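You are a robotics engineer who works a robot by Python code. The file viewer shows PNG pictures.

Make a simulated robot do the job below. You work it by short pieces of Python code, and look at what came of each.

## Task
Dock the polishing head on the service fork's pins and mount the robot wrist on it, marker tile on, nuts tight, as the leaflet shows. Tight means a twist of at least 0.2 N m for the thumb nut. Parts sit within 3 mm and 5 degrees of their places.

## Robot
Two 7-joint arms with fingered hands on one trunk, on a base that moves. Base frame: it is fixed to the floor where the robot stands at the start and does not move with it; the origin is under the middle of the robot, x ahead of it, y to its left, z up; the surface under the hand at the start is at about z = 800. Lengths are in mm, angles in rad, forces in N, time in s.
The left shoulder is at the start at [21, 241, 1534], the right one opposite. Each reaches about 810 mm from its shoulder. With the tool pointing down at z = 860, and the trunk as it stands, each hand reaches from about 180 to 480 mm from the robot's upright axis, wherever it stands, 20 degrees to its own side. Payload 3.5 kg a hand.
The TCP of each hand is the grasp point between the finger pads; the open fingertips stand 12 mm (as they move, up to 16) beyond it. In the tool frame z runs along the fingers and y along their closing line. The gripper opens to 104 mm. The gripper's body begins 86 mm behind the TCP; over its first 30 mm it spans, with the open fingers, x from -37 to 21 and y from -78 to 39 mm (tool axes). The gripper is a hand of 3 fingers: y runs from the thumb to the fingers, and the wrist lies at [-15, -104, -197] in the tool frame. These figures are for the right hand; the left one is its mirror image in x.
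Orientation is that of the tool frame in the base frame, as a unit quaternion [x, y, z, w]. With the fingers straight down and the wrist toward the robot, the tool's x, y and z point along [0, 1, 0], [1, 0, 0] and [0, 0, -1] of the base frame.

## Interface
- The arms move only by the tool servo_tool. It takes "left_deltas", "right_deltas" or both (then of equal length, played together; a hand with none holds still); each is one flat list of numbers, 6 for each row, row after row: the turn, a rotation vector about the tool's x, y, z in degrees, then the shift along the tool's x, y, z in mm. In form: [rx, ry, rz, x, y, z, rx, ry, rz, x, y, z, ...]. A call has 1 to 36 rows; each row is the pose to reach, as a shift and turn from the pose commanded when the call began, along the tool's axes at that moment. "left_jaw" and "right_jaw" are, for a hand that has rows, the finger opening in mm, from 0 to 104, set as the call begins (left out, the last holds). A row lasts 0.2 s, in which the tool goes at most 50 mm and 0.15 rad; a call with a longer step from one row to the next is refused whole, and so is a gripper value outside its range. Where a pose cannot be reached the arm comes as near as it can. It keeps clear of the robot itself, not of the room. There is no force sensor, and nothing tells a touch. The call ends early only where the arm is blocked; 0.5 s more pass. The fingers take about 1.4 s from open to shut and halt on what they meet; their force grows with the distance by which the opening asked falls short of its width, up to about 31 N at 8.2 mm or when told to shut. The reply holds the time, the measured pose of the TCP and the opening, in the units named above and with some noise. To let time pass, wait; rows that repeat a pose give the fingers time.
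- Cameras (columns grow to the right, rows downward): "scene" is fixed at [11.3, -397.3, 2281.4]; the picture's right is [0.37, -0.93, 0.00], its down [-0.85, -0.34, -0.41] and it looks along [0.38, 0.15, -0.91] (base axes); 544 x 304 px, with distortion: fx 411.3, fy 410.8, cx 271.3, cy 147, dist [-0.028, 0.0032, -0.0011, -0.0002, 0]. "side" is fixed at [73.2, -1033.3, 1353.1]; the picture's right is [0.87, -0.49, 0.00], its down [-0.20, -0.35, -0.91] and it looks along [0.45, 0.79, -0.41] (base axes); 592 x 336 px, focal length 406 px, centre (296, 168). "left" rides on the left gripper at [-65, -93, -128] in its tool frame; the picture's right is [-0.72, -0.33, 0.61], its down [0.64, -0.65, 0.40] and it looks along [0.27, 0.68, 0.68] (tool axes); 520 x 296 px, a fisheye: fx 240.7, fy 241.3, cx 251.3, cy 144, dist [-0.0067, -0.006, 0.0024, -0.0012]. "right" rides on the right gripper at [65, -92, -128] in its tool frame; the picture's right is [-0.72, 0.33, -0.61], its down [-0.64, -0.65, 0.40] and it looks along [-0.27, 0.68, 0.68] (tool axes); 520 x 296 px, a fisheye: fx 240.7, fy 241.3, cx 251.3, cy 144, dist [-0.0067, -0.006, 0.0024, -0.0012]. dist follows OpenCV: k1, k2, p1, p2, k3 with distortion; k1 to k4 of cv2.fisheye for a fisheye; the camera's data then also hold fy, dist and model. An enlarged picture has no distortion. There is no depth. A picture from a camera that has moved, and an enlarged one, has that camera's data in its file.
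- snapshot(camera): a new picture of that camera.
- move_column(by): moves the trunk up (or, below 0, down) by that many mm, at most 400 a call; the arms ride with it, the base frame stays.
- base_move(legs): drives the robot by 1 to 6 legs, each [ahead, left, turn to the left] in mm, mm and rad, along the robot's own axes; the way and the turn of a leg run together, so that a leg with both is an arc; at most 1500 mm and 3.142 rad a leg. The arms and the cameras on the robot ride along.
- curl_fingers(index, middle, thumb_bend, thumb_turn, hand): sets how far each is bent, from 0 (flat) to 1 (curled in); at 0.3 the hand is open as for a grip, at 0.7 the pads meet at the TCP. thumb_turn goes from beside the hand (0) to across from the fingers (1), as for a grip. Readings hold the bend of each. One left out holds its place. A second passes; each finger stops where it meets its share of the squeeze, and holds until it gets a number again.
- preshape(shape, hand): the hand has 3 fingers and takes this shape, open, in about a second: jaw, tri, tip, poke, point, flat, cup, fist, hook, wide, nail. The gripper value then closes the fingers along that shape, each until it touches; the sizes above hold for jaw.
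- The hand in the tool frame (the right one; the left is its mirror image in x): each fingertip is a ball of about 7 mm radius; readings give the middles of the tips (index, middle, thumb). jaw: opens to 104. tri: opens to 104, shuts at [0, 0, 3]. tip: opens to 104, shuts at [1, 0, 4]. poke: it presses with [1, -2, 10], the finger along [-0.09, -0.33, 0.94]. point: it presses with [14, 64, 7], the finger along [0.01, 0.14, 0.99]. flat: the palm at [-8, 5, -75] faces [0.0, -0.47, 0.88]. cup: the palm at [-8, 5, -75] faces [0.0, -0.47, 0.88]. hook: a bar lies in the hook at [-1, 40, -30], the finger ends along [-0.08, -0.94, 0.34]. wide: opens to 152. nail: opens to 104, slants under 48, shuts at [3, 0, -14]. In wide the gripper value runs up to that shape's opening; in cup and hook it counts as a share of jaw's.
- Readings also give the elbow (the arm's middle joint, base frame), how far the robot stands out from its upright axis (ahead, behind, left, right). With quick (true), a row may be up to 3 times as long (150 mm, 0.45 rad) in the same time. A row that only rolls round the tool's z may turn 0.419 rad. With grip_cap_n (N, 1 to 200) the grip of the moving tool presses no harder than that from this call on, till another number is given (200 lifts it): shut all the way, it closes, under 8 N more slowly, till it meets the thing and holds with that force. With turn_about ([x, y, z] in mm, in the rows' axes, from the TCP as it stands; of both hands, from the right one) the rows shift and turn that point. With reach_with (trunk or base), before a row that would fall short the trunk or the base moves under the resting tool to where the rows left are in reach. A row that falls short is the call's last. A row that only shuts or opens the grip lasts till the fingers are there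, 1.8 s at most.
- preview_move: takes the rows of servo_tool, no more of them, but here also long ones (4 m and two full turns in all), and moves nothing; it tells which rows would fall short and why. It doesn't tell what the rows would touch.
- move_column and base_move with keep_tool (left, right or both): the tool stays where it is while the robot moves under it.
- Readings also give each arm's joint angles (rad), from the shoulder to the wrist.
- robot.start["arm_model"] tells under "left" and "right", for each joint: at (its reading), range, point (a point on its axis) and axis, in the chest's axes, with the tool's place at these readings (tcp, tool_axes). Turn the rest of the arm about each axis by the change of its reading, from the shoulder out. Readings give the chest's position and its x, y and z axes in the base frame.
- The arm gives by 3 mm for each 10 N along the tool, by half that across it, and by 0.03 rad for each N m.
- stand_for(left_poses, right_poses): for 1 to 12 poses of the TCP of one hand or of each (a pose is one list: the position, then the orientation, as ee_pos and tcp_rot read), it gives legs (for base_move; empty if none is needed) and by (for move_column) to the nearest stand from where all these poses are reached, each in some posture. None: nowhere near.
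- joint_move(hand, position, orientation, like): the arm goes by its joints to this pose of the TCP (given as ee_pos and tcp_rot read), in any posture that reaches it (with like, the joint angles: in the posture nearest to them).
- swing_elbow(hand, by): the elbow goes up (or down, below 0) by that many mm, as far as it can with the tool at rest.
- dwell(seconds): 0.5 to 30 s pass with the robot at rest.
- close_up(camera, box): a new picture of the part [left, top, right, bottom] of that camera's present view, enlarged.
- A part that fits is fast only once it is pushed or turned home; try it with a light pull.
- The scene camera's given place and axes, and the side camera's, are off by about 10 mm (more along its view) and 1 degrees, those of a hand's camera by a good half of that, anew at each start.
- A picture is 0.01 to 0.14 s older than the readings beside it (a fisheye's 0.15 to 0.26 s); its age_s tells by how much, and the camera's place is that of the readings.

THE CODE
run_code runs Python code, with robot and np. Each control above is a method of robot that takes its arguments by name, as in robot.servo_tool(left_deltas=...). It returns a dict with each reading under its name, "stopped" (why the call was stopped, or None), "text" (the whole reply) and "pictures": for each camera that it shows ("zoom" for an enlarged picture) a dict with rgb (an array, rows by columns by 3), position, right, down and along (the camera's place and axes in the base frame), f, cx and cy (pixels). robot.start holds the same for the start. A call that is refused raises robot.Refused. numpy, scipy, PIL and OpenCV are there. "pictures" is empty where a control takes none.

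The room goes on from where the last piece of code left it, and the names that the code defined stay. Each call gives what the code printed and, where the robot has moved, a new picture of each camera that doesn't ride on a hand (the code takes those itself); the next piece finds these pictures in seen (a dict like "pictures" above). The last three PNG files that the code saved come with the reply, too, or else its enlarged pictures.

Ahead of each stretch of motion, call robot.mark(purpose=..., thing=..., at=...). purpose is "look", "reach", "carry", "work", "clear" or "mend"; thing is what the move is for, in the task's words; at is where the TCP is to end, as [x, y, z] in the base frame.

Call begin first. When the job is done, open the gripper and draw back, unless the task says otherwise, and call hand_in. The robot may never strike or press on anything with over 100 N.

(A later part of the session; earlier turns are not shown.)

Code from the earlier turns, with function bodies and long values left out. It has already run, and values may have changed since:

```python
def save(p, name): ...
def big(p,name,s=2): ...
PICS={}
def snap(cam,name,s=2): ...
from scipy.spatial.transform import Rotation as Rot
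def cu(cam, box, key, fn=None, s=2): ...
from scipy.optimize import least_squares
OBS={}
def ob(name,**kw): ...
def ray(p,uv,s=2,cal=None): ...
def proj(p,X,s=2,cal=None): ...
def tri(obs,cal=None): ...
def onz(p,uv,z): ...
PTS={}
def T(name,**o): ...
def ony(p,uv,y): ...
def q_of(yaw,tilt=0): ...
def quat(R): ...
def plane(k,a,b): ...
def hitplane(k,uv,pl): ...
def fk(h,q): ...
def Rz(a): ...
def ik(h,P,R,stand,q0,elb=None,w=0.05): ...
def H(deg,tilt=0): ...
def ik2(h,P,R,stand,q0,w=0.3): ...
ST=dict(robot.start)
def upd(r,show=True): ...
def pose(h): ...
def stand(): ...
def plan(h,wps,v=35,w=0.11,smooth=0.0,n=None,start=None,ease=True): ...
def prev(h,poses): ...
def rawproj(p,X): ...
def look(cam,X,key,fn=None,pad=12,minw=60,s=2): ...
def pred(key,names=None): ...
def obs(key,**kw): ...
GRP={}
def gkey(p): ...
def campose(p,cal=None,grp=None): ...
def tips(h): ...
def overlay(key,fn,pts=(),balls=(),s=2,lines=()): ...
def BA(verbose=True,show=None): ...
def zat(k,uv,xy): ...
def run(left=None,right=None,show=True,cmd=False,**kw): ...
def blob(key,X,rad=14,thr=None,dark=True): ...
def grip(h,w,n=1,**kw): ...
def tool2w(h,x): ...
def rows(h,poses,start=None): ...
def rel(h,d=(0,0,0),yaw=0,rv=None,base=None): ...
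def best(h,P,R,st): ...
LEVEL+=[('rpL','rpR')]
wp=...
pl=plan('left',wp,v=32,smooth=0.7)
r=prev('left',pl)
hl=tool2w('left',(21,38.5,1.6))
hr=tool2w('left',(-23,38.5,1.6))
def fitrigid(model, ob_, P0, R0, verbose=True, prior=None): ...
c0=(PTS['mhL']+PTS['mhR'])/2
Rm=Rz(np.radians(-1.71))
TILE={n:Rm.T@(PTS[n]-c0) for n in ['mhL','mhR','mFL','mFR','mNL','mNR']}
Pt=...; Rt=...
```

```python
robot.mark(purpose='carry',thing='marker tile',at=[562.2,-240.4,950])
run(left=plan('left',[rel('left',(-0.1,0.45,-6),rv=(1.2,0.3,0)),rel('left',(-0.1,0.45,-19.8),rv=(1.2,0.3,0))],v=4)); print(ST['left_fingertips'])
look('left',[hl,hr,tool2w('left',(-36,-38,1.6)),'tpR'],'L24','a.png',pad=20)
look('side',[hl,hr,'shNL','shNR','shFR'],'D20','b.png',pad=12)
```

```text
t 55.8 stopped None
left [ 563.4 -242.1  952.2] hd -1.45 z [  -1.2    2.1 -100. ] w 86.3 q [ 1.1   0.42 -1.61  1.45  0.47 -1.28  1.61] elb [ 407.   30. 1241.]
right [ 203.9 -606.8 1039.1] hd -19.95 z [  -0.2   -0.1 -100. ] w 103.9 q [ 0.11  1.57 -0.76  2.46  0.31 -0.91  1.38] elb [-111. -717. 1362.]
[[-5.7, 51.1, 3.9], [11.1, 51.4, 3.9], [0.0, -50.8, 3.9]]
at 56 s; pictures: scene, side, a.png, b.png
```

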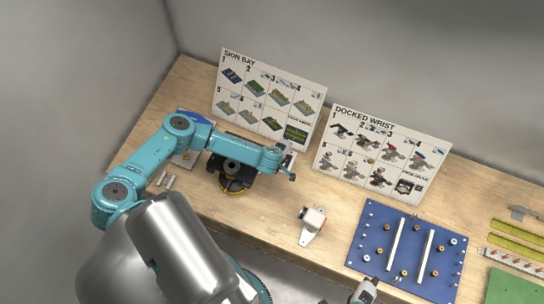

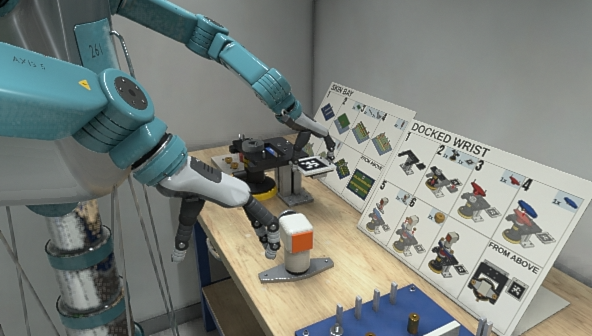

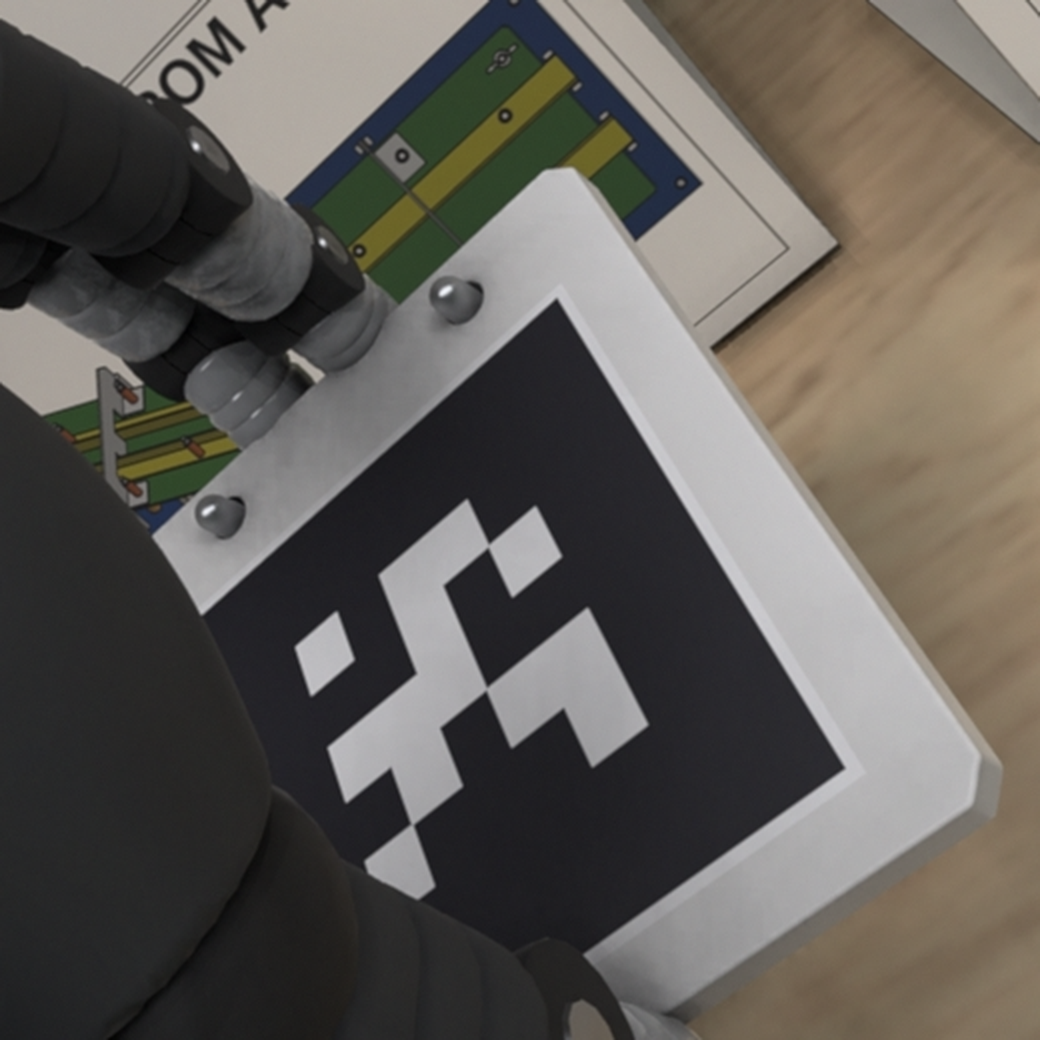

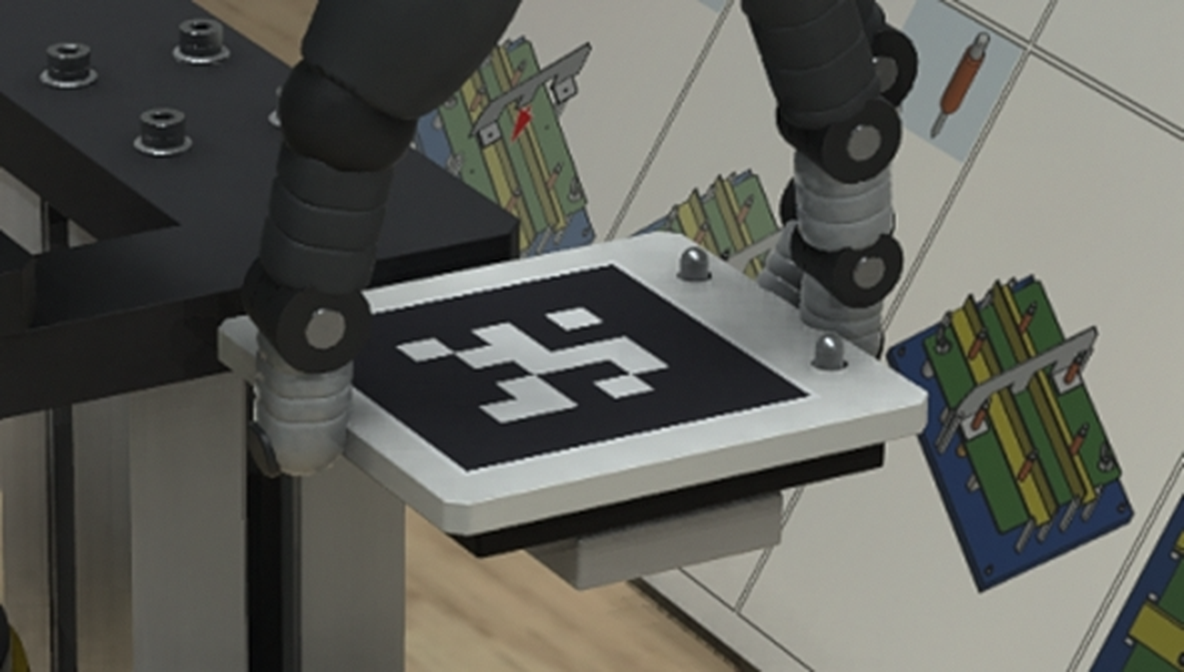

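```python
Pt,Rt=fitrigid(TILE,{'D20':dict(mFL=(612,264),mFR=(810,395),mNR=(468,471)),'L24':dict(mFR=(558,297),mNR=(846,768))},np.array([601,-244.5,952.]),Rm)
robot.mark(purpose='clear',thing='marker tile',at=[562,-240,1030])
grip('left',104,grip_cap_n=200)
zr=PTS['rLb'][2]; print(PTS['rLb'],PTS['rRb'],PTS['rLt'],PTS['rRt'])
print('red',[onz('S2',uv,zr).round(1) for uv in [(312,289),(336,243),(512,268),(586,297),(719,396),(697,443),(516,417),(441,388)]])
c=onz('D1',(835,352),zr); print(c,zat('D1',(835,380),c))
zb=PTS['bL'][2]
print('blue',[onz('L9',uv,zb).round(1) for uv in [(88,574),(122,672),(445,693),(612,655),(945,463),(850,346),(446,377),(309,418)]])
rc=(PTS['rLb']+PTS['rRb'])/2; print(rc)
wp=[((562,-240,1025),H(-1.7)),((555,40,1030),H(-1.7)),((rc[0],rc[1],960),H(-1.7)),((rc[0],rc[1],915),H(-1.7))]
pl=plan('left',wp,v=38,smooth=0.7); print(len(pl)); r=prev('left',pl)
assert 'every row' in r['text']
robot.mark(purpose='reach',thing='red plate',at=[rc[0],rc[1],854])
run(left=pl[:3]); 
run(left=plan('left',wp[1:],v=38,smooth=0.7),left_jaw=80) if False else None
```

```text
P [ 602.74 -242.88  951.42] yaw -1.64 up [-0.4   0.24] res 2.1
t 60.9 stopped None
left [ 564.1 -242.3  949.4] hd -1.45 z [  -1.1    2.3 -100. ] w 97.4 q [ 1.1   0.42 -1.61  1.45  0.47 -1.28  1.61] elb [ 405.   30. 1239.]
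right [ 204.3 -607.1 1038.9] hd -20.04 z [   0.    0. -100.] w 103.9 q [ 0.11  1.57 -0.76  2.46  0.31 -0.91  1.38] elb [-111. -717. 1362.]
[[-6.0, 57.8, 2.6], [11.1, 58.5, 3.6], [0.2, -58.8, 2.2]] [0.31, 0.3, 0.34, 0.97]
[557.76 231.93 854.61] [553.58  94.61 854.61] [557.29 230.94 892.26] [553.43  94.61 892.34]
red [array([546.8, 244.4, 854.6]), array([568. , 245.2, 854.6]), array([583.3, 177.8, 854.6]), array([582.6, 146. , 854.6]), array([563.3,  80.8, 854.6]), array([542.4,  80. , 854.6]), array([526.9, 147.9, 854.6]), array([527.3, 179.6, 854.6])]
[541.06  79.42 854.61] [540.7   79.57 845.16]
blue [array([659.2, 242.7, 837.5]), array([637.6, 243. , 837.5]), array([618.6, 177.4, 837.5]), array([617.9, 145.5, 837.5]), array([632.7,  79.2, 837.5]), array([654.6,  78.5, 837.5]), array([673.4, 144.9, 837.5]), array([675.1, 176.2, 837.5])]
[555.67 163.27 854.61]
17
every row is in reach
left fingertips at the last pose, as now bent (base frame): [[614.0, 155.0, 913.0], [616.0, 172.0, 912.0], [497.0, 165.0, 914.0]]
t 62.0 stopped None
left [ 560.4 -231.9 1012.9] hd -1.78 z [   0.4    0.1 -100. ] w 97.4 q [ 1.18  0.53 -1.57  1.67  0.53 -1.39  1.61] elb [ 417.   55. 1269.]
right [ 204.2 -606.9 1038.8] hd -20.04 z [   0.    0. -100.] w 103.9 q [ 0.11  1.57 -0.76  2.46  0.31 -0.91  1.38] elb [-111. -717. 1362.]
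at 62 s; pictures: scene, side
```

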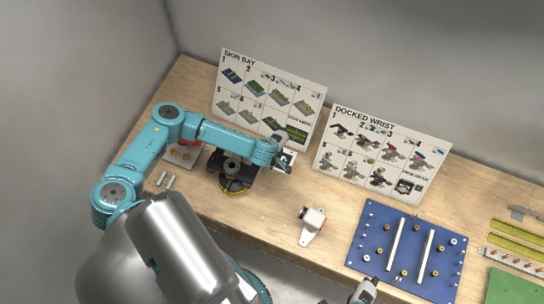

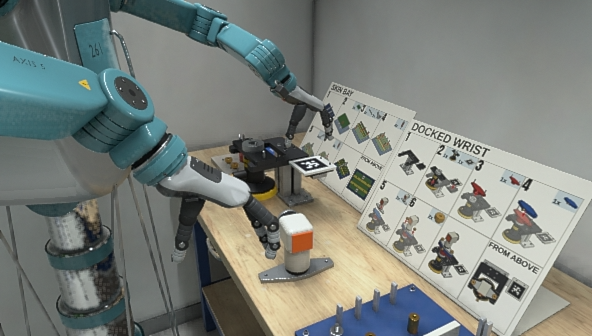

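```python
wp=[((556,-150,1030),H(-1.7)),((555,50,1025),H(-1.7)),((555.2,163,950),H(-1.7)),((555.2,163,900),H(-1.7))]
pl=plan('left',wp,v=38,smooth=0.7); print(len(pl)); r=prev('left',pl)
assert 'every row' in r['text']
robot.mark(purpose='reach',thing='red plate',at=[555.2,163,854])
run(left=pl,left_jaw=78); print(ST['left_fingertips'])
look('left',['rLt','rRt','rLb','rRb','n2'],'L25',pad=10); overlay('L25','a.png',pts=['rLt','rRt','rLb','rRb','n1','n2','bL','bR']); pred('L25',['rLt','rRt','rLb','rRb','n1','n2','bL','bR'])
look('side',[hl,hr,'shNL','shNR','shFR'],'D21','b.png',pad=12)
look('scene',[hl,hr,'shNL','shNR','shFR'],'S19','c.png',pad=10)
```

```text
15
every row is in reach
left fingertips at the last pose, as now bent (base frame): [[613.0, 156.0, 898.0], [616.0, 173.0, 897.0], [497.0, 165.0, 899.0]]
t 67.4 stopped None
left [555.3 163.7 901.5] hd -1.78 z [  -0.3    0.  -100. ] w 77.3 q [ 0.9   1.36 -1.74  1.58  0.21 -0.41  1.66] elb [ 298.  274. 1311.]
right [ 204.2 -606.9 1039.1] hd -20.04 z [   0.    0. -100.] w 103.9 q [ 0.11  1.58 -0.76  2.47  0.32 -0.91  1.38] elb [-112. -717. 1360.]
[[-6.0, 45.8, 4.2], [10.7, 46.0, 4.2], [0.3, -45.5, 3.2]]
L25 f 497.9 {'rLt': (53, 722), 'rRt': (681, 225), 'rLb': (191, 741), 'rRb': (757, 323), 'n1': (661, 961), 'n2': (961, 769), 'bL': (150, 431), 'bR': (535, 96)}
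at 67 s; pictures: scene, side, a.png, b.png, c.png
```

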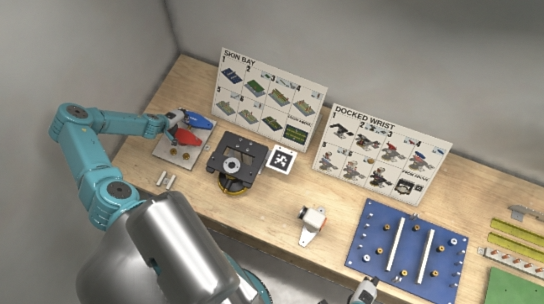

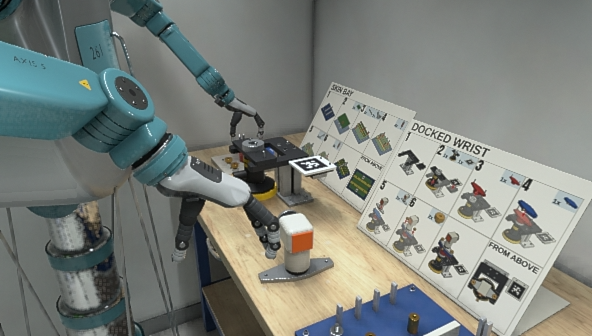

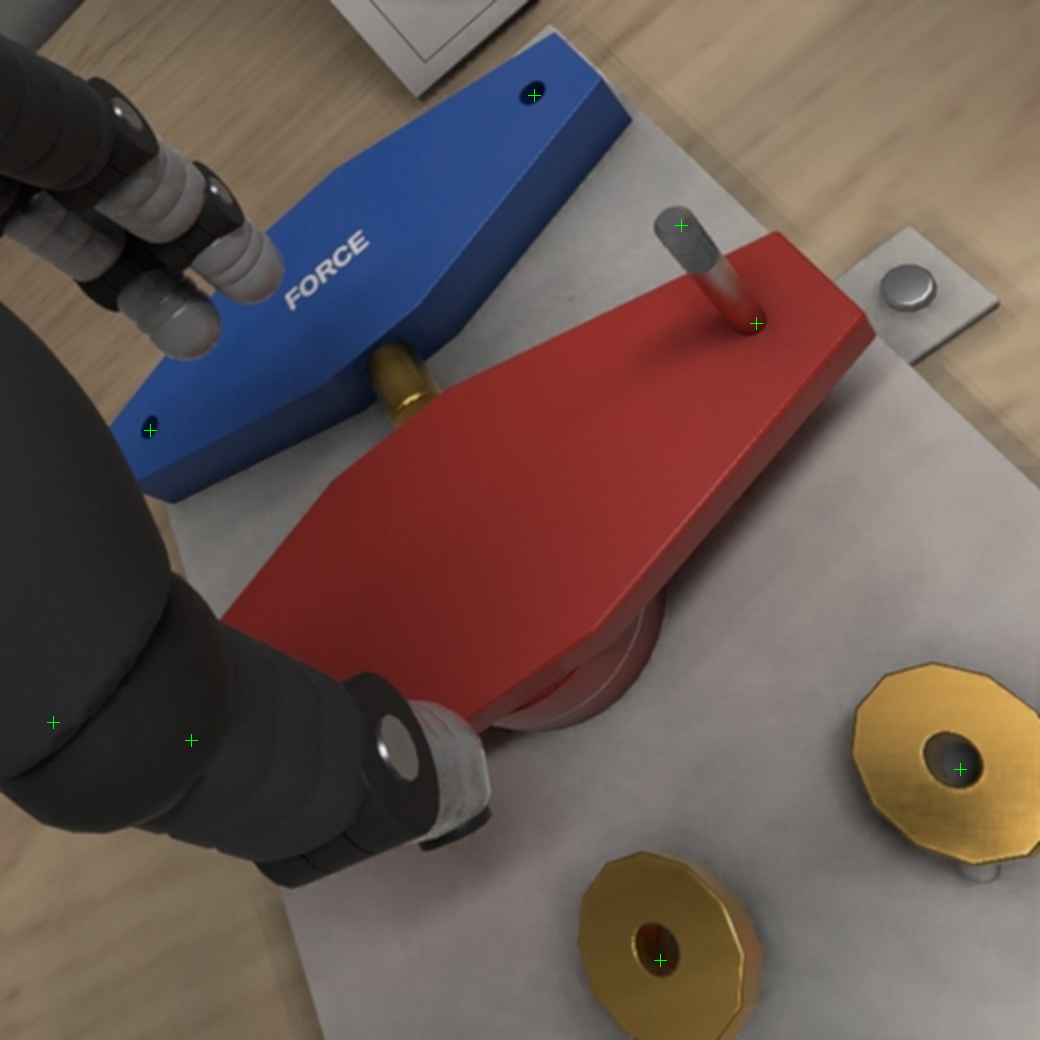

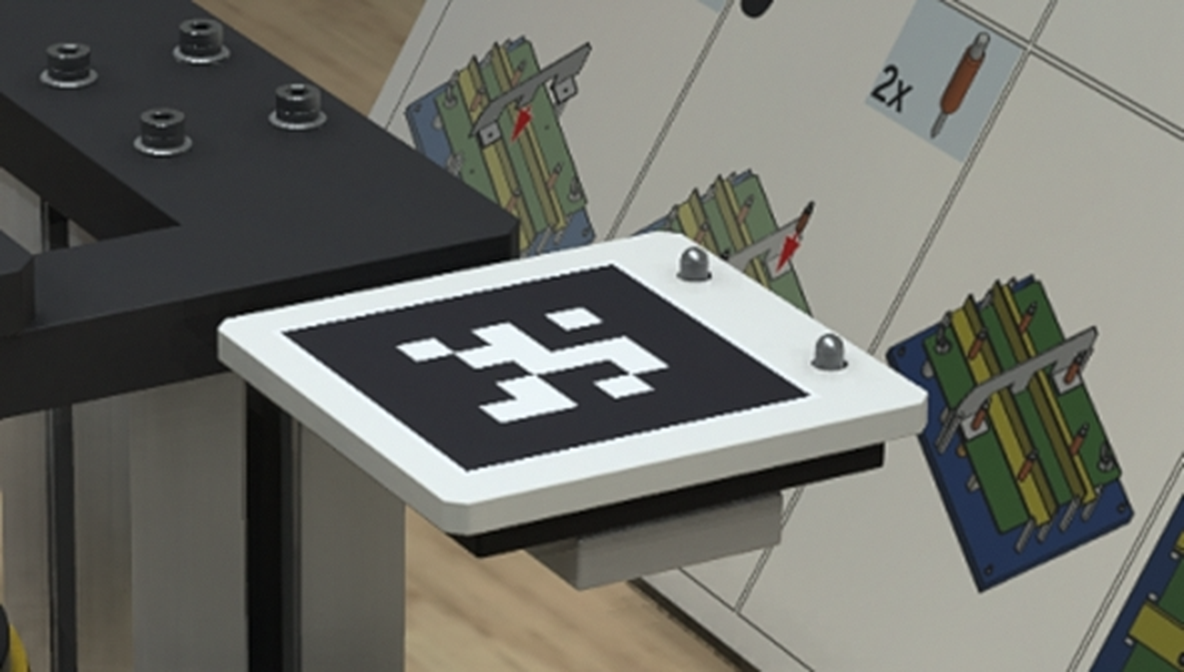

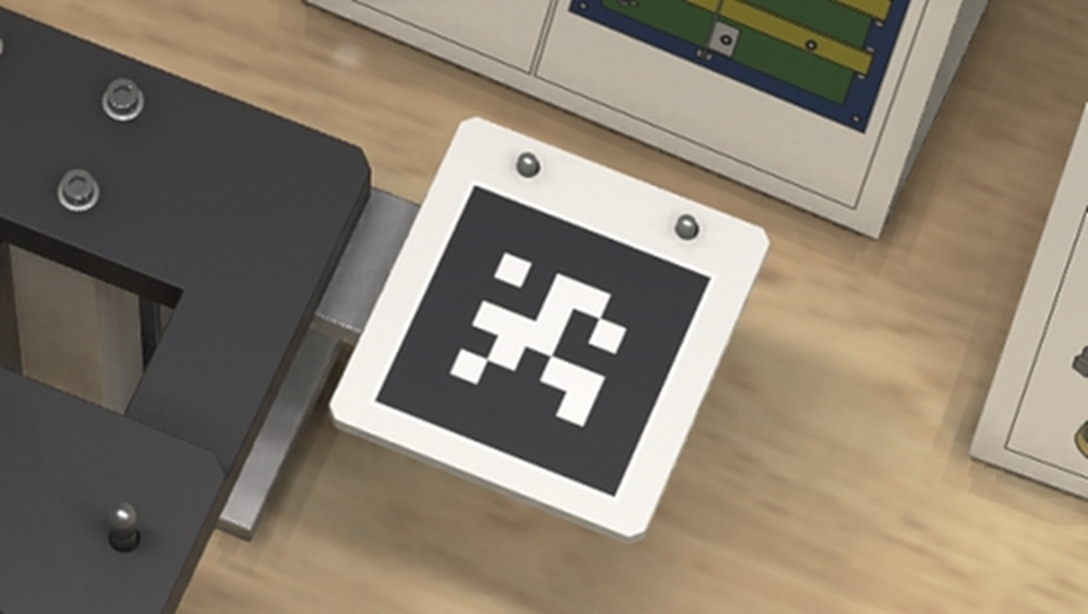

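```python
obs('L25',bL=(149,427),bR=(532,93),n1=(656,949),n2=(953,759),rRb=(749,319))
run(left=plan('left',[((555.2,162.2,853.8),H(-1.7))],v=14))
grip('left',0)
Pg,Rg=pose('left')
look('left',['rRt','rRb',(555,163,855),(527,163,855)],'L26','a.png',pad=20); pred('L26',['rRt','rRb'])
robot.mark(purpose='carry',thing='red plate',at=[467.7,-95.7,1015])
run(left=plan('left',[rel('left',(0,0,70))],v=16)); print(ST['left_fingertips'])
look('left',[tool2w('left',x) for x in [(-82,0,0),(-68,0,-38),(0,-30,0),(0,0,60)]],'L27','b.png',pad=15)
look('scene',[tool2w('left',x) for x in [(-82,0,0),(82,0,-38)]]+[(555,163,817)],'S20','c.png',pad=10)
```

```text
t 69.1 stopped None
left [556.2 162.8 852.9] hd -1.78 z [  -0.4   -0.1 -100. ] w 77.3 q [ 0.74  1.23 -1.66  1.41  0.03 -0.37  1.83] elb [ 309.  254. 1275.]
right [ 204.3 -607.1 1038.9] hd -20.11 z [  -0.1    0.2 -100. ] w 103.9 q [ 0.11  1.58 -0.76  2.47  0.32 -0.91  1.38] elb [-112. -717. 1360.]
t 70.7 stopped None
left [556.4 162.7 852.9] hd -1.78 z [  -0.3    0.  -100. ] w 46.5 q [ 0.74  1.23 -1.66  1.41  0.04 -0.37  1.82] elb [ 309.  254. 1275.]
right [ 204.2 -607.1 1038.9] hd -20.11 z [  -0.1    0.2 -100. ] w 103.9 q [ 0.11  1.58 -0.76  2.47  0.32 -0.91  1.38] elb [-112. -717. 1360.]
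[[-6.3, 31.6, 4.1], [11.1, 32.4, 3.2], [-0.4, -33.7, 3.5]] [0.51, 0.51, 0.54, 1.0]
L26 f 615.2 {'rRt': (563, 131), 'rRb': (719, 322)}
t 72.5 stopped None
left [556.1 161.6 922.6] hd -1.78 z [  -0.3    0.  -100. ] w 43.7 q [ 0.91  1.41 -1.71  1.66  0.3  -0.45  1.55] elb [ 291.  282. 1324.]
right [ 204.5 -606.9 1038.9] hd -20.11 z [  -0.1    0.2 -100. ] w 103.9 q [ 0.11  1.58 -0.76  2.47  0.32 -0.91  1.38] elb [-112. -717. 1360.]
[[-6.3, 31.6, 4.1], [10.4, 31.0, 4.5], [-0.4, -33.7, 3.5]]
at 73 s; pictures: scene, side, a.png, b.png, c.png
```

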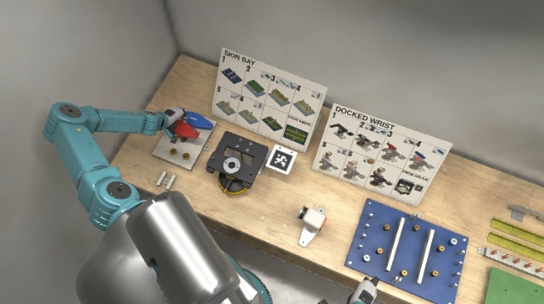

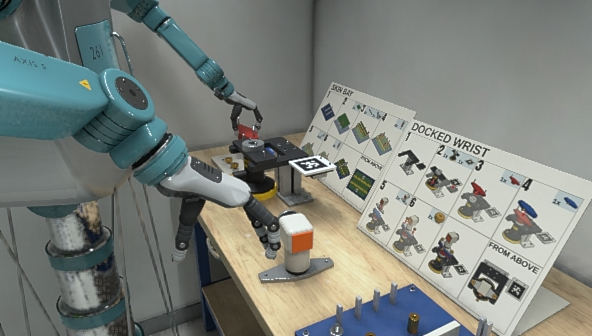

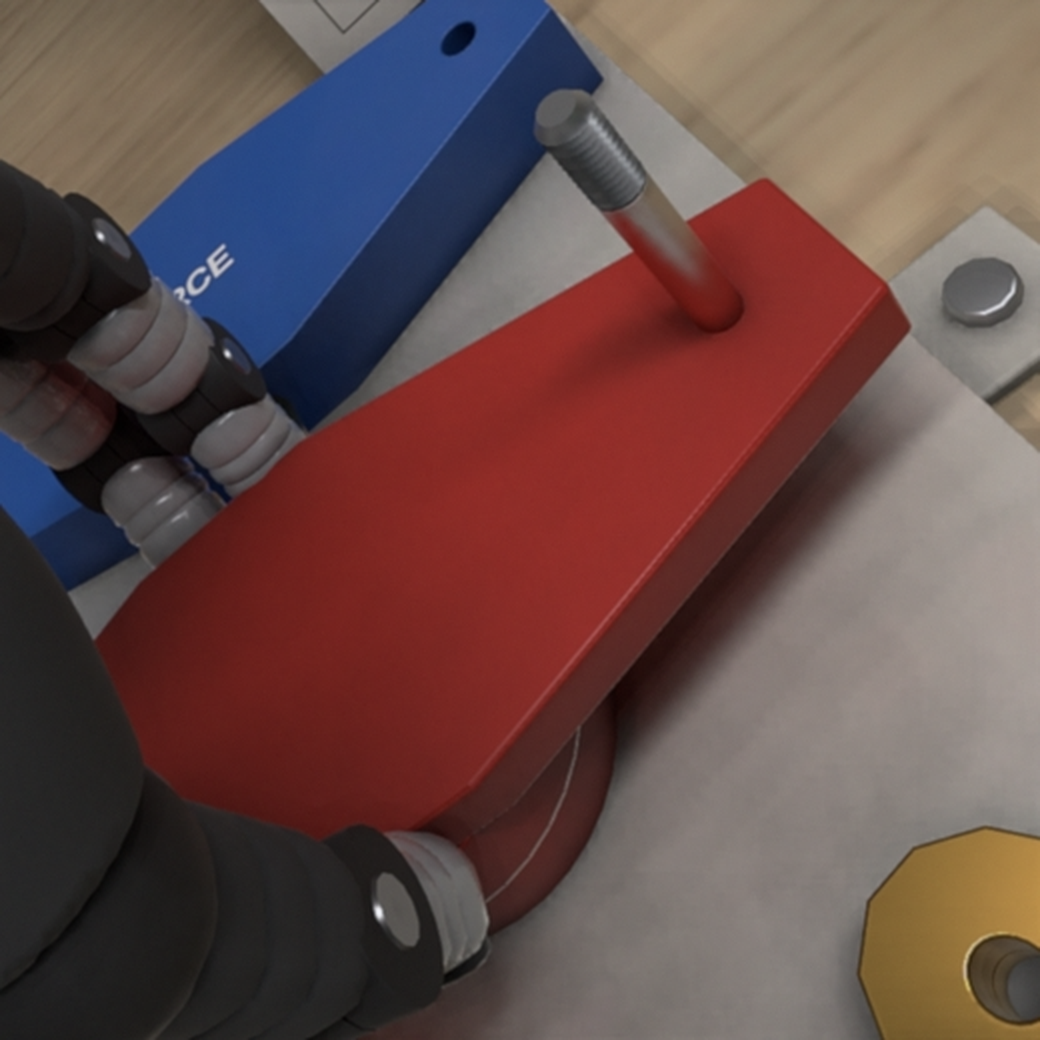

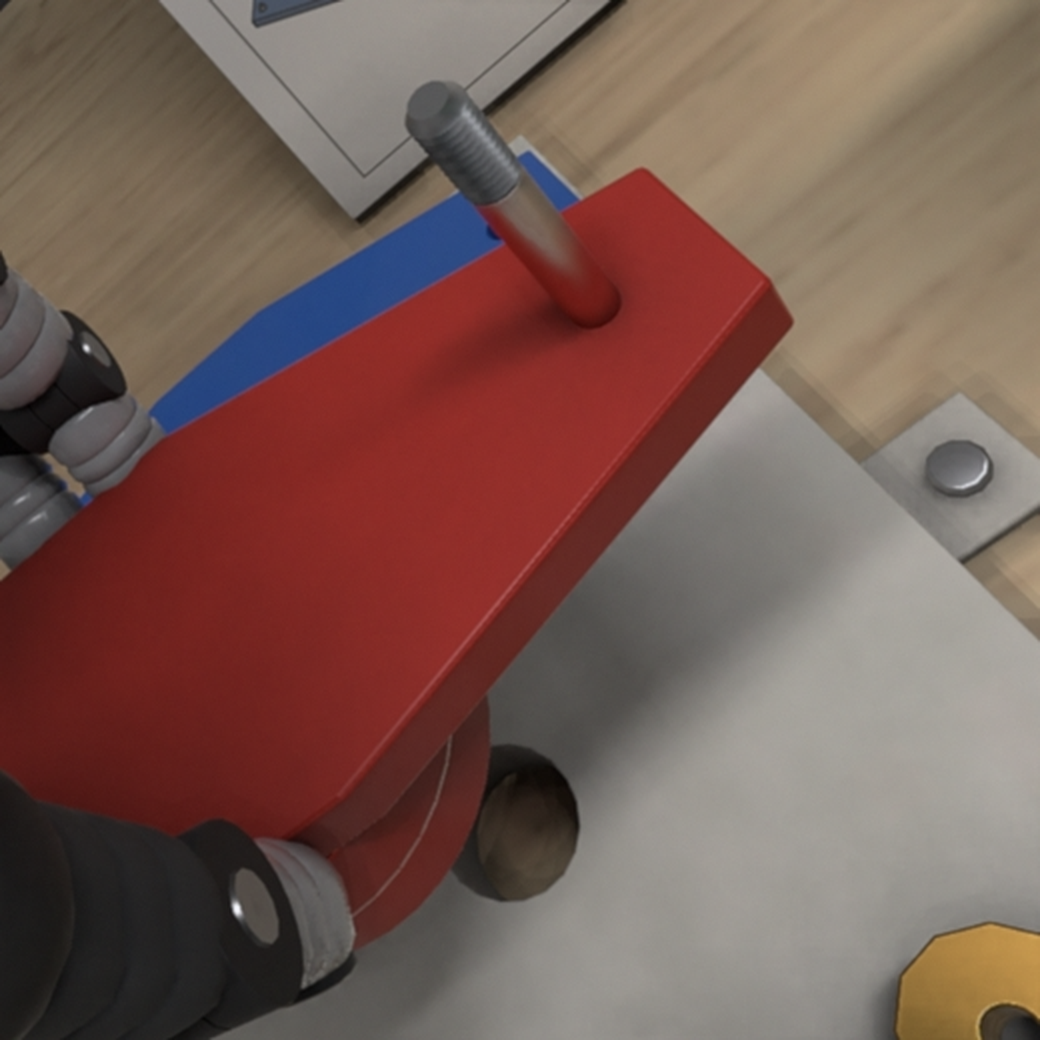

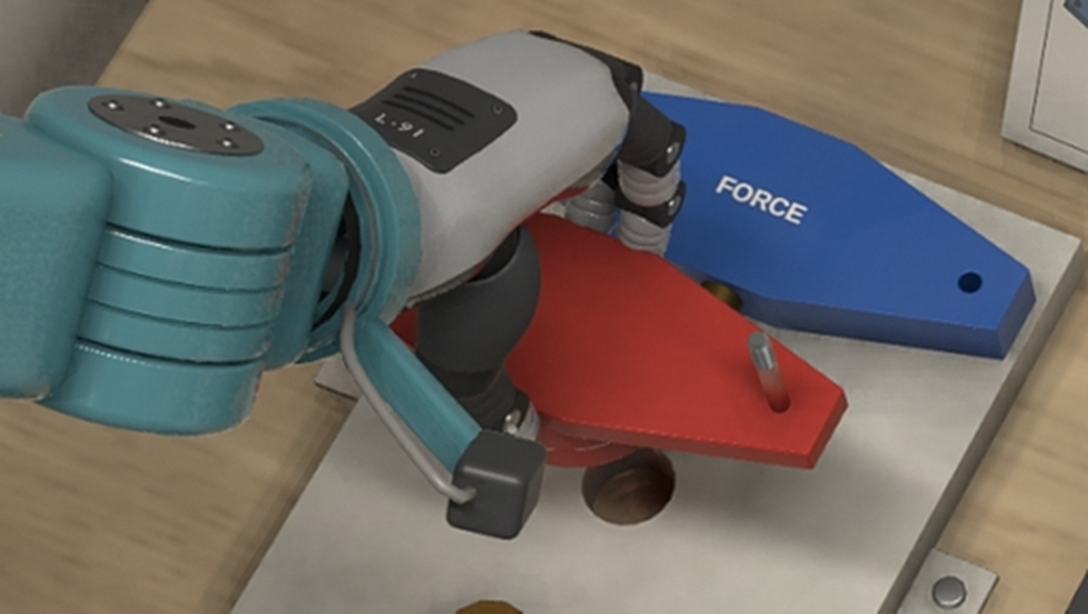

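```python
wp=[((550,150,1000),H(-1.7)),((520,50,1062),H(-1.7)),((468,-96,1064),H(-1.7)),((468,-96,1046),H(-1.7))]
pl=plan('left',wp,v=30,smooth=0.6); print(len(pl)); r=prev('left',pl)
assert 'every row' in r['text']
robot.mark(purpose='carry',thing='red plate',at=[468,-96,1015])
run(left=pl); print(ST['left_fingertips'])
look('left',[tool2w('left',x) for x in [(-82,0,0),(-68,0,-38),(0,-30,0),(0,0,70)]],'L28','a.png',pad=15)
look('side',[tool2w('left',x) for x in [(-82,0,0),(82,0,-40),(0,0,80)]],'D22','b.png',pad=6)
look('scene',[tool2w('left',x) for x in [(-82,0,0),(82,0,-38)]]+['fpRb'],'S21','c.png',pad=10)
```

```text
15
every row is in reach
left fingertips at the last pose, as now bent (base frame): [[499.0, -102.0, 1043.0], [499.0, -85.0, 1043.0], [435.0, -95.0, 1043.0]]
t 75.8 stopped None
left [ 467.3  -97.5 1047.1] hd -1.78 z [  -0.1    0.1 -100. ] w 43.5 q [ 1.13  1.02 -1.59  2.33  0.45 -1.52  1.72] elb [ 372.  194. 1295.]
right [ 204.5 -607.  1038.8] hd -20.11 z [  -0.1    0.2 -100. ] w 103.9 q [ 0.11  1.57 -0.76  2.46  0.31 -0.91  1.38] elb [-111. -714. 1360.]
[[-6.3, 31.6, 4.1], [10.4, 31.0, 4.5], [-0.4, -33.7, 3.5]]
at 76 s; pictures: scene, side, a.png, b.png, c.png
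```

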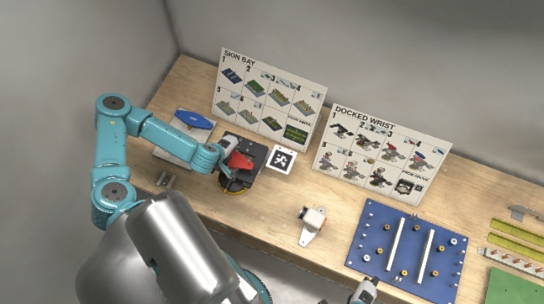

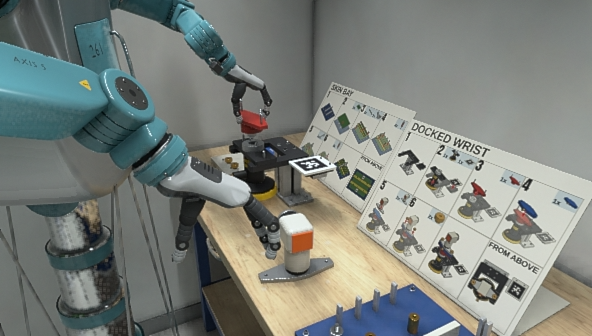

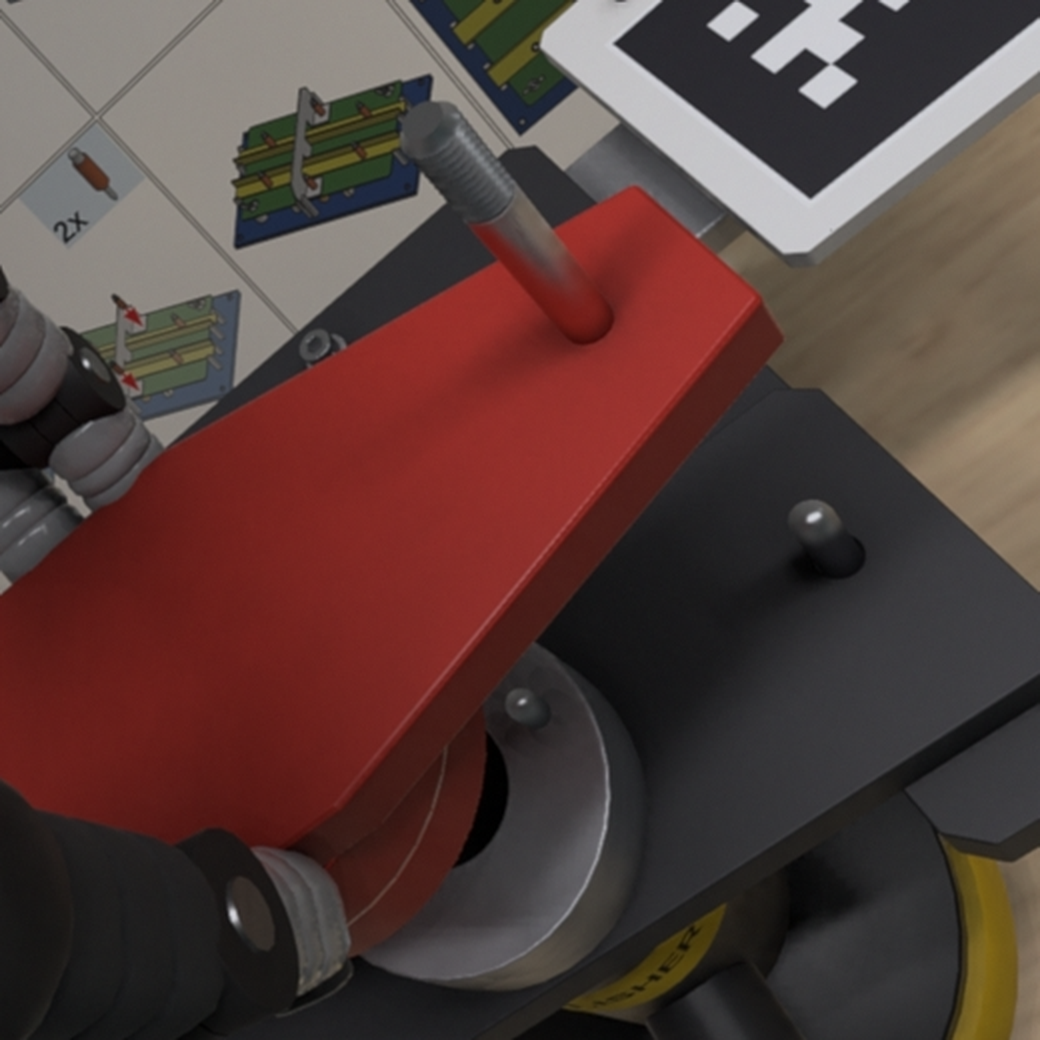

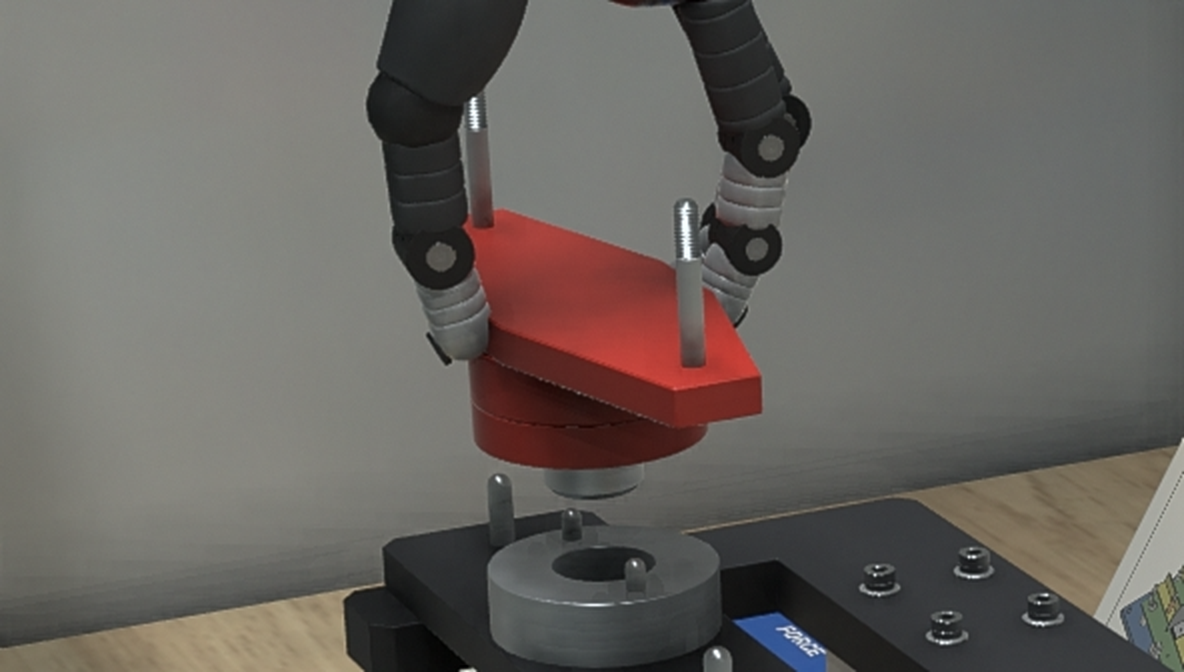

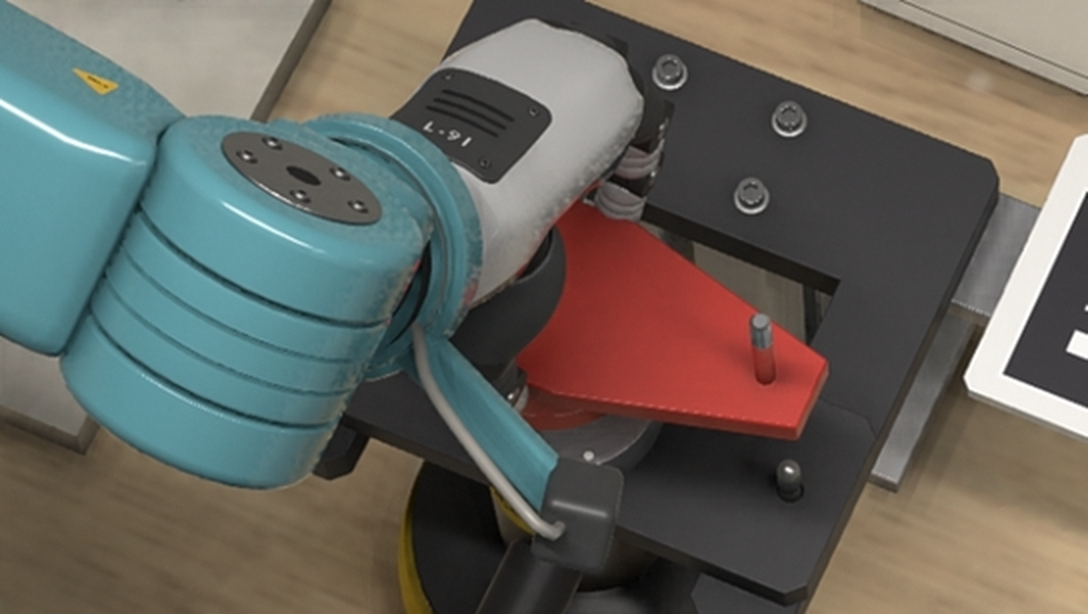

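```python
obs('L28',rpR=(520,701),fpRt=(812,516),s2=(316,346))
BA(verbose=False,show=['ring','rpL','rpR'])
RED=dict(Lb=(0,68.2,0),Rb=(0,-68.2,0),Lt=(0,68.2,37.6),Rt=(0,-68.2,37.6),cNR=(-10.7,-82.2,0),cFR=(10.7,-82.2,0),cNL=(-10.7,82.2,0),cFL=(10.7,82.2,0),fNR=(-28,-16,0))
Pr,Rr=fitrigid(RED,{'D22':dict(Lb=(483,224),Rb=(694,363),Rt=(685,202),cNR=(675,389),cFR=(761,377),cFL=(505,209)),'S21':dict(Rt=(761,321),Rb=(766,376),cFR=(826,362),cNR=(801,426)),'L28':dict(Rt=(430,127),Rb=(588,322),cFR=(640,184),cNR=(760,297),fNR=(338,808))},np.array([467,-97,1049.]),Rz(np.radians(-1.7)))
def circ(P,R,z,r): t=np.linspace(0,2*np.pi,40); return [P+R@np.array([r*np.cos(a),r*np.sin(a),z]) for a in t]
overlay('D22','a.png',lines=[circ(Pr,Rr,-37.5,28.5),circ(Pr,Rr,-50,12),circ(PTS['ring'],np.eye(3),0,28.7),circ(PTS['ring'],np.eye(3),0,12.8)])
print(PTS['ring']-(Pr+Rr@[0,0,-37.5]),PTS['ring']-(Pr+Rr@[0,0,-50]), np.degrees(np.arctan2(*(PTS['rpL']-PTS['rpR'])[[1,0]]))-90)
```

```text
k_li [ 743.09  209.2  1022.75] sd [0.62 0.56 0.65] {'D7': 3.1, 'L8': 6.0}
pLa [428.64 -12.81 950.4 ] sd [0.39 0.39 0.6 ] {'S8': 9.9}
pLb [433.85  -8.14 950.4 ] sd [0.38 0.39 0.6 ] {'S8': 6.2}
pLc [428.05 -33.5  950.42] sd [0.39 0.39 0.6 ] {'S8': 5.6}
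ring [467.77 -95.88 979.05] sd [0.46 0.54 0.68] {}
rpL [468.41 -74.74 986.78] sd [0.45 0.52 0.62] {}
rpR [ 467.2  -117.33  986.83] sd [0.42 0.48 0.62] {}
P [ 466.61  -94.11 1049.54] yaw -1.75 up [-0.08  0.28] res 5.3
[  1.1   -1.58 -32.99] [  1.09  -1.52 -20.49] -1.6307692516163854
at 76 s; pictures: a.png
```

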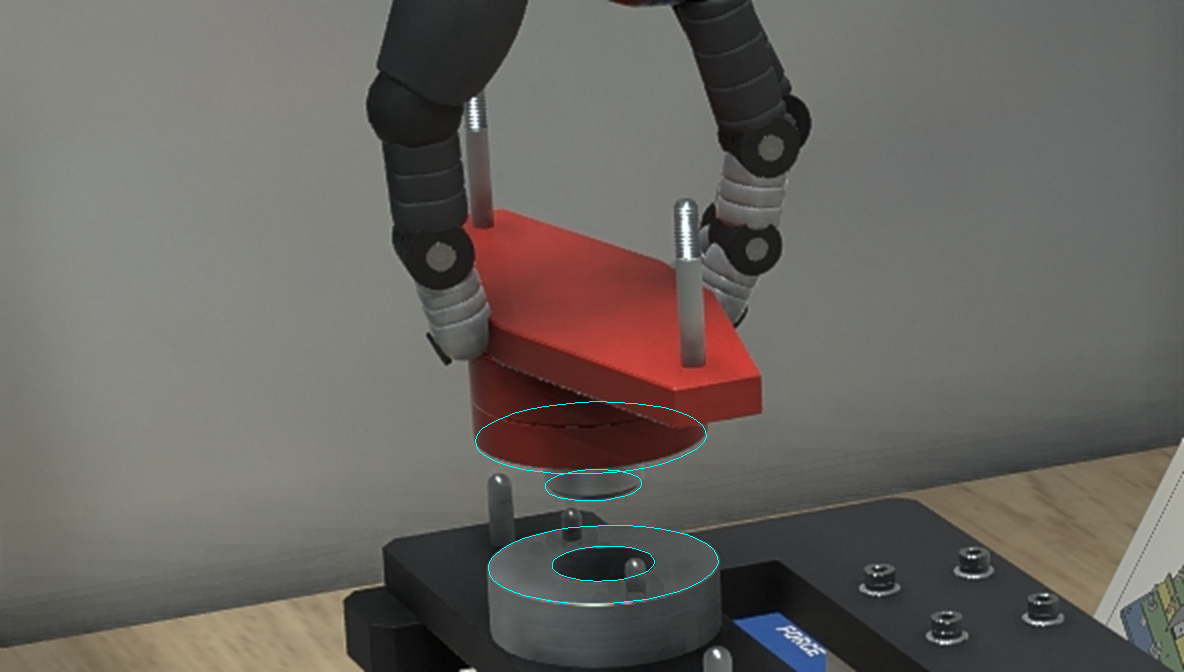

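```python
o={'D22':dict(Lb=(483,224),Rb=(694,363),Rt=(685,202),cNR=(675,389),cFR=(761,377),cFL=(505,209)),'S21':dict(Rt=(761,321),Rb=(766,376),cFR=(826,362),cNR=(801,426)),'L28':dict(Rt=(430,127),Rb=(588,322),cFR=(640,184),cNR=(760,297),fNR=(338,808))}
for k in o: print(k,{n:(proj(k,Pr+Rr@np.array(RED[n]))-uv).round(1).tolist() for n,uv in o[k].items()})
for n in ['Rt','Rb','cFR','cNR']:
    X=T(n,**{k:o[k][n] for k in('D22','S21')}); Y=T(n,**{k:o[k][n] for k in o}); print('   local',Rr.T@(X-Pr),Rr.T@(Y-Pr))
print(GRP[gkey(PICS['L28'])])
print(T('fpRt',S21=(788,470),D22=(718,648)),PTS['fpRt'])
```

```text
D22 {'Lb': [1.7, 0.9], 'Rb': [0.2, 0.9], 'Rt': [3.1, 3.6], 'cNR': [0.2, -2.4], 'cFR': [0.1, -3.7], 'cFL': [-0.8, -1.9]}
S21 {'Rt': [-2.3, -3.2], 'Rb': [-2.3, -4.2], 'cFR': [-0.2, -4.4], 'cNR': [-7.0, -2.6]}
L28 {'Rt': [20.8, 2.9], 'Rb': [23.3, 2.1], 'cFR': [19.5, -1.1], 'cNR': [27.2, -1.3], 'fNR': [17.7, 7.8]}
Rt [ 463.27 -163.29 1088.79] {'D22': 0.3, 'S21': 0.2}
Rt [ 464.   -162.04 1088.63] {'D22': 1.4, 'S21': 4.8, 'L28': 17.1}
   local [ -1.17 -69.44  38.92] [ -0.48 -68.17  38.76]
Rb [ 463.65 -163.53 1050.47] {'D22': 1.1, 'S21': 1.0}
Rb [ 464.78 -161.97 1050.14] {'D22': 1.0, 'S21': 6.5, 'L28': 18.8}
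   local [ -0.84 -69.48   0.6 ] [  0.24 -67.88   0.28]
cFR [ 474.2  -177.1  1049.19] {'D22': 1.3, 'S21': 1.1}
cFR [ 475.18 -176.06 1049.19] {'D22': 1.6, 'S21': 5.4, 'L28': 16.5}
   local [ 10.11 -82.72  -0.76] [ 11.06 -81.65  -0.76]
cNR [ 452.9  -177.95 1050.13] {'D22': 1.9, 'S21': 1.6}
cNR [ 454.28 -175.86 1049.19] {'D22': 3.6, 'S21': 7.5, 'L28': 22.6}
   local [-11.16 -84.22   0.21] [ -9.84 -82.08  -0.73]
[-0.   -0.01  0.   -1.24  0.29 -0.22]
fpRt [ 465.15 -167.63  980.85] {'S21': 1.8, 'D22': 2.1}
[ 465.15 -167.63  980.85] [ 465.46 -167.23  980.76]
at 76 s; pictures: none, as the robot has not moved
```

```python
Pr,Rr=fitrigid(RED,{k:o[k] for k in('D22','S21')},Pr,Rr,prior=0.5)
ring=tri(OBS['ring']); d=ring-(Pr+Rr@[0,0,-50]); print(ring,d)
run(left=plan('left',[rel('left',(d[0],d[1],-17.5))],v=7))
look('side',[tool2w('left',x) for x in [(-82,0,0),(82,0,-40),(0,0,60)]],'D23','a.png',pad=4)
look('scene',[tool2w('left',x) for x in [(-82,0,0),(0,0,-38)]]+['fpRb'],'S22','b.png',pad=10)
```

```text
P [ 465.88  -95.38 1049.84] yaw -1.79 up [-0.17  0.34] res 3.0
[467.77 -95.88 979.05] [  1.75  -0.21 -20.79]
t 77.1 stopped None
left [ 469.4  -95.8 1029.5] hd -1.78 z [  -0.3    0.  -100. ] w 42.8 q [ 1.09  1.01 -1.61  2.29  0.41 -1.48  1.73] elb [ 370.  196. 1288.]
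right [ 204.4 -607.  1038.9] hd -20.11 z [  -0.2   -0.1 -100. ] w 103.9 q [ 0.11  1.57 -0.76  2.46  0.31 -0.91  1.38] elb [-111. -714. 1360.]
at 77 s; pictures: scene, side, a.png, b.png
```

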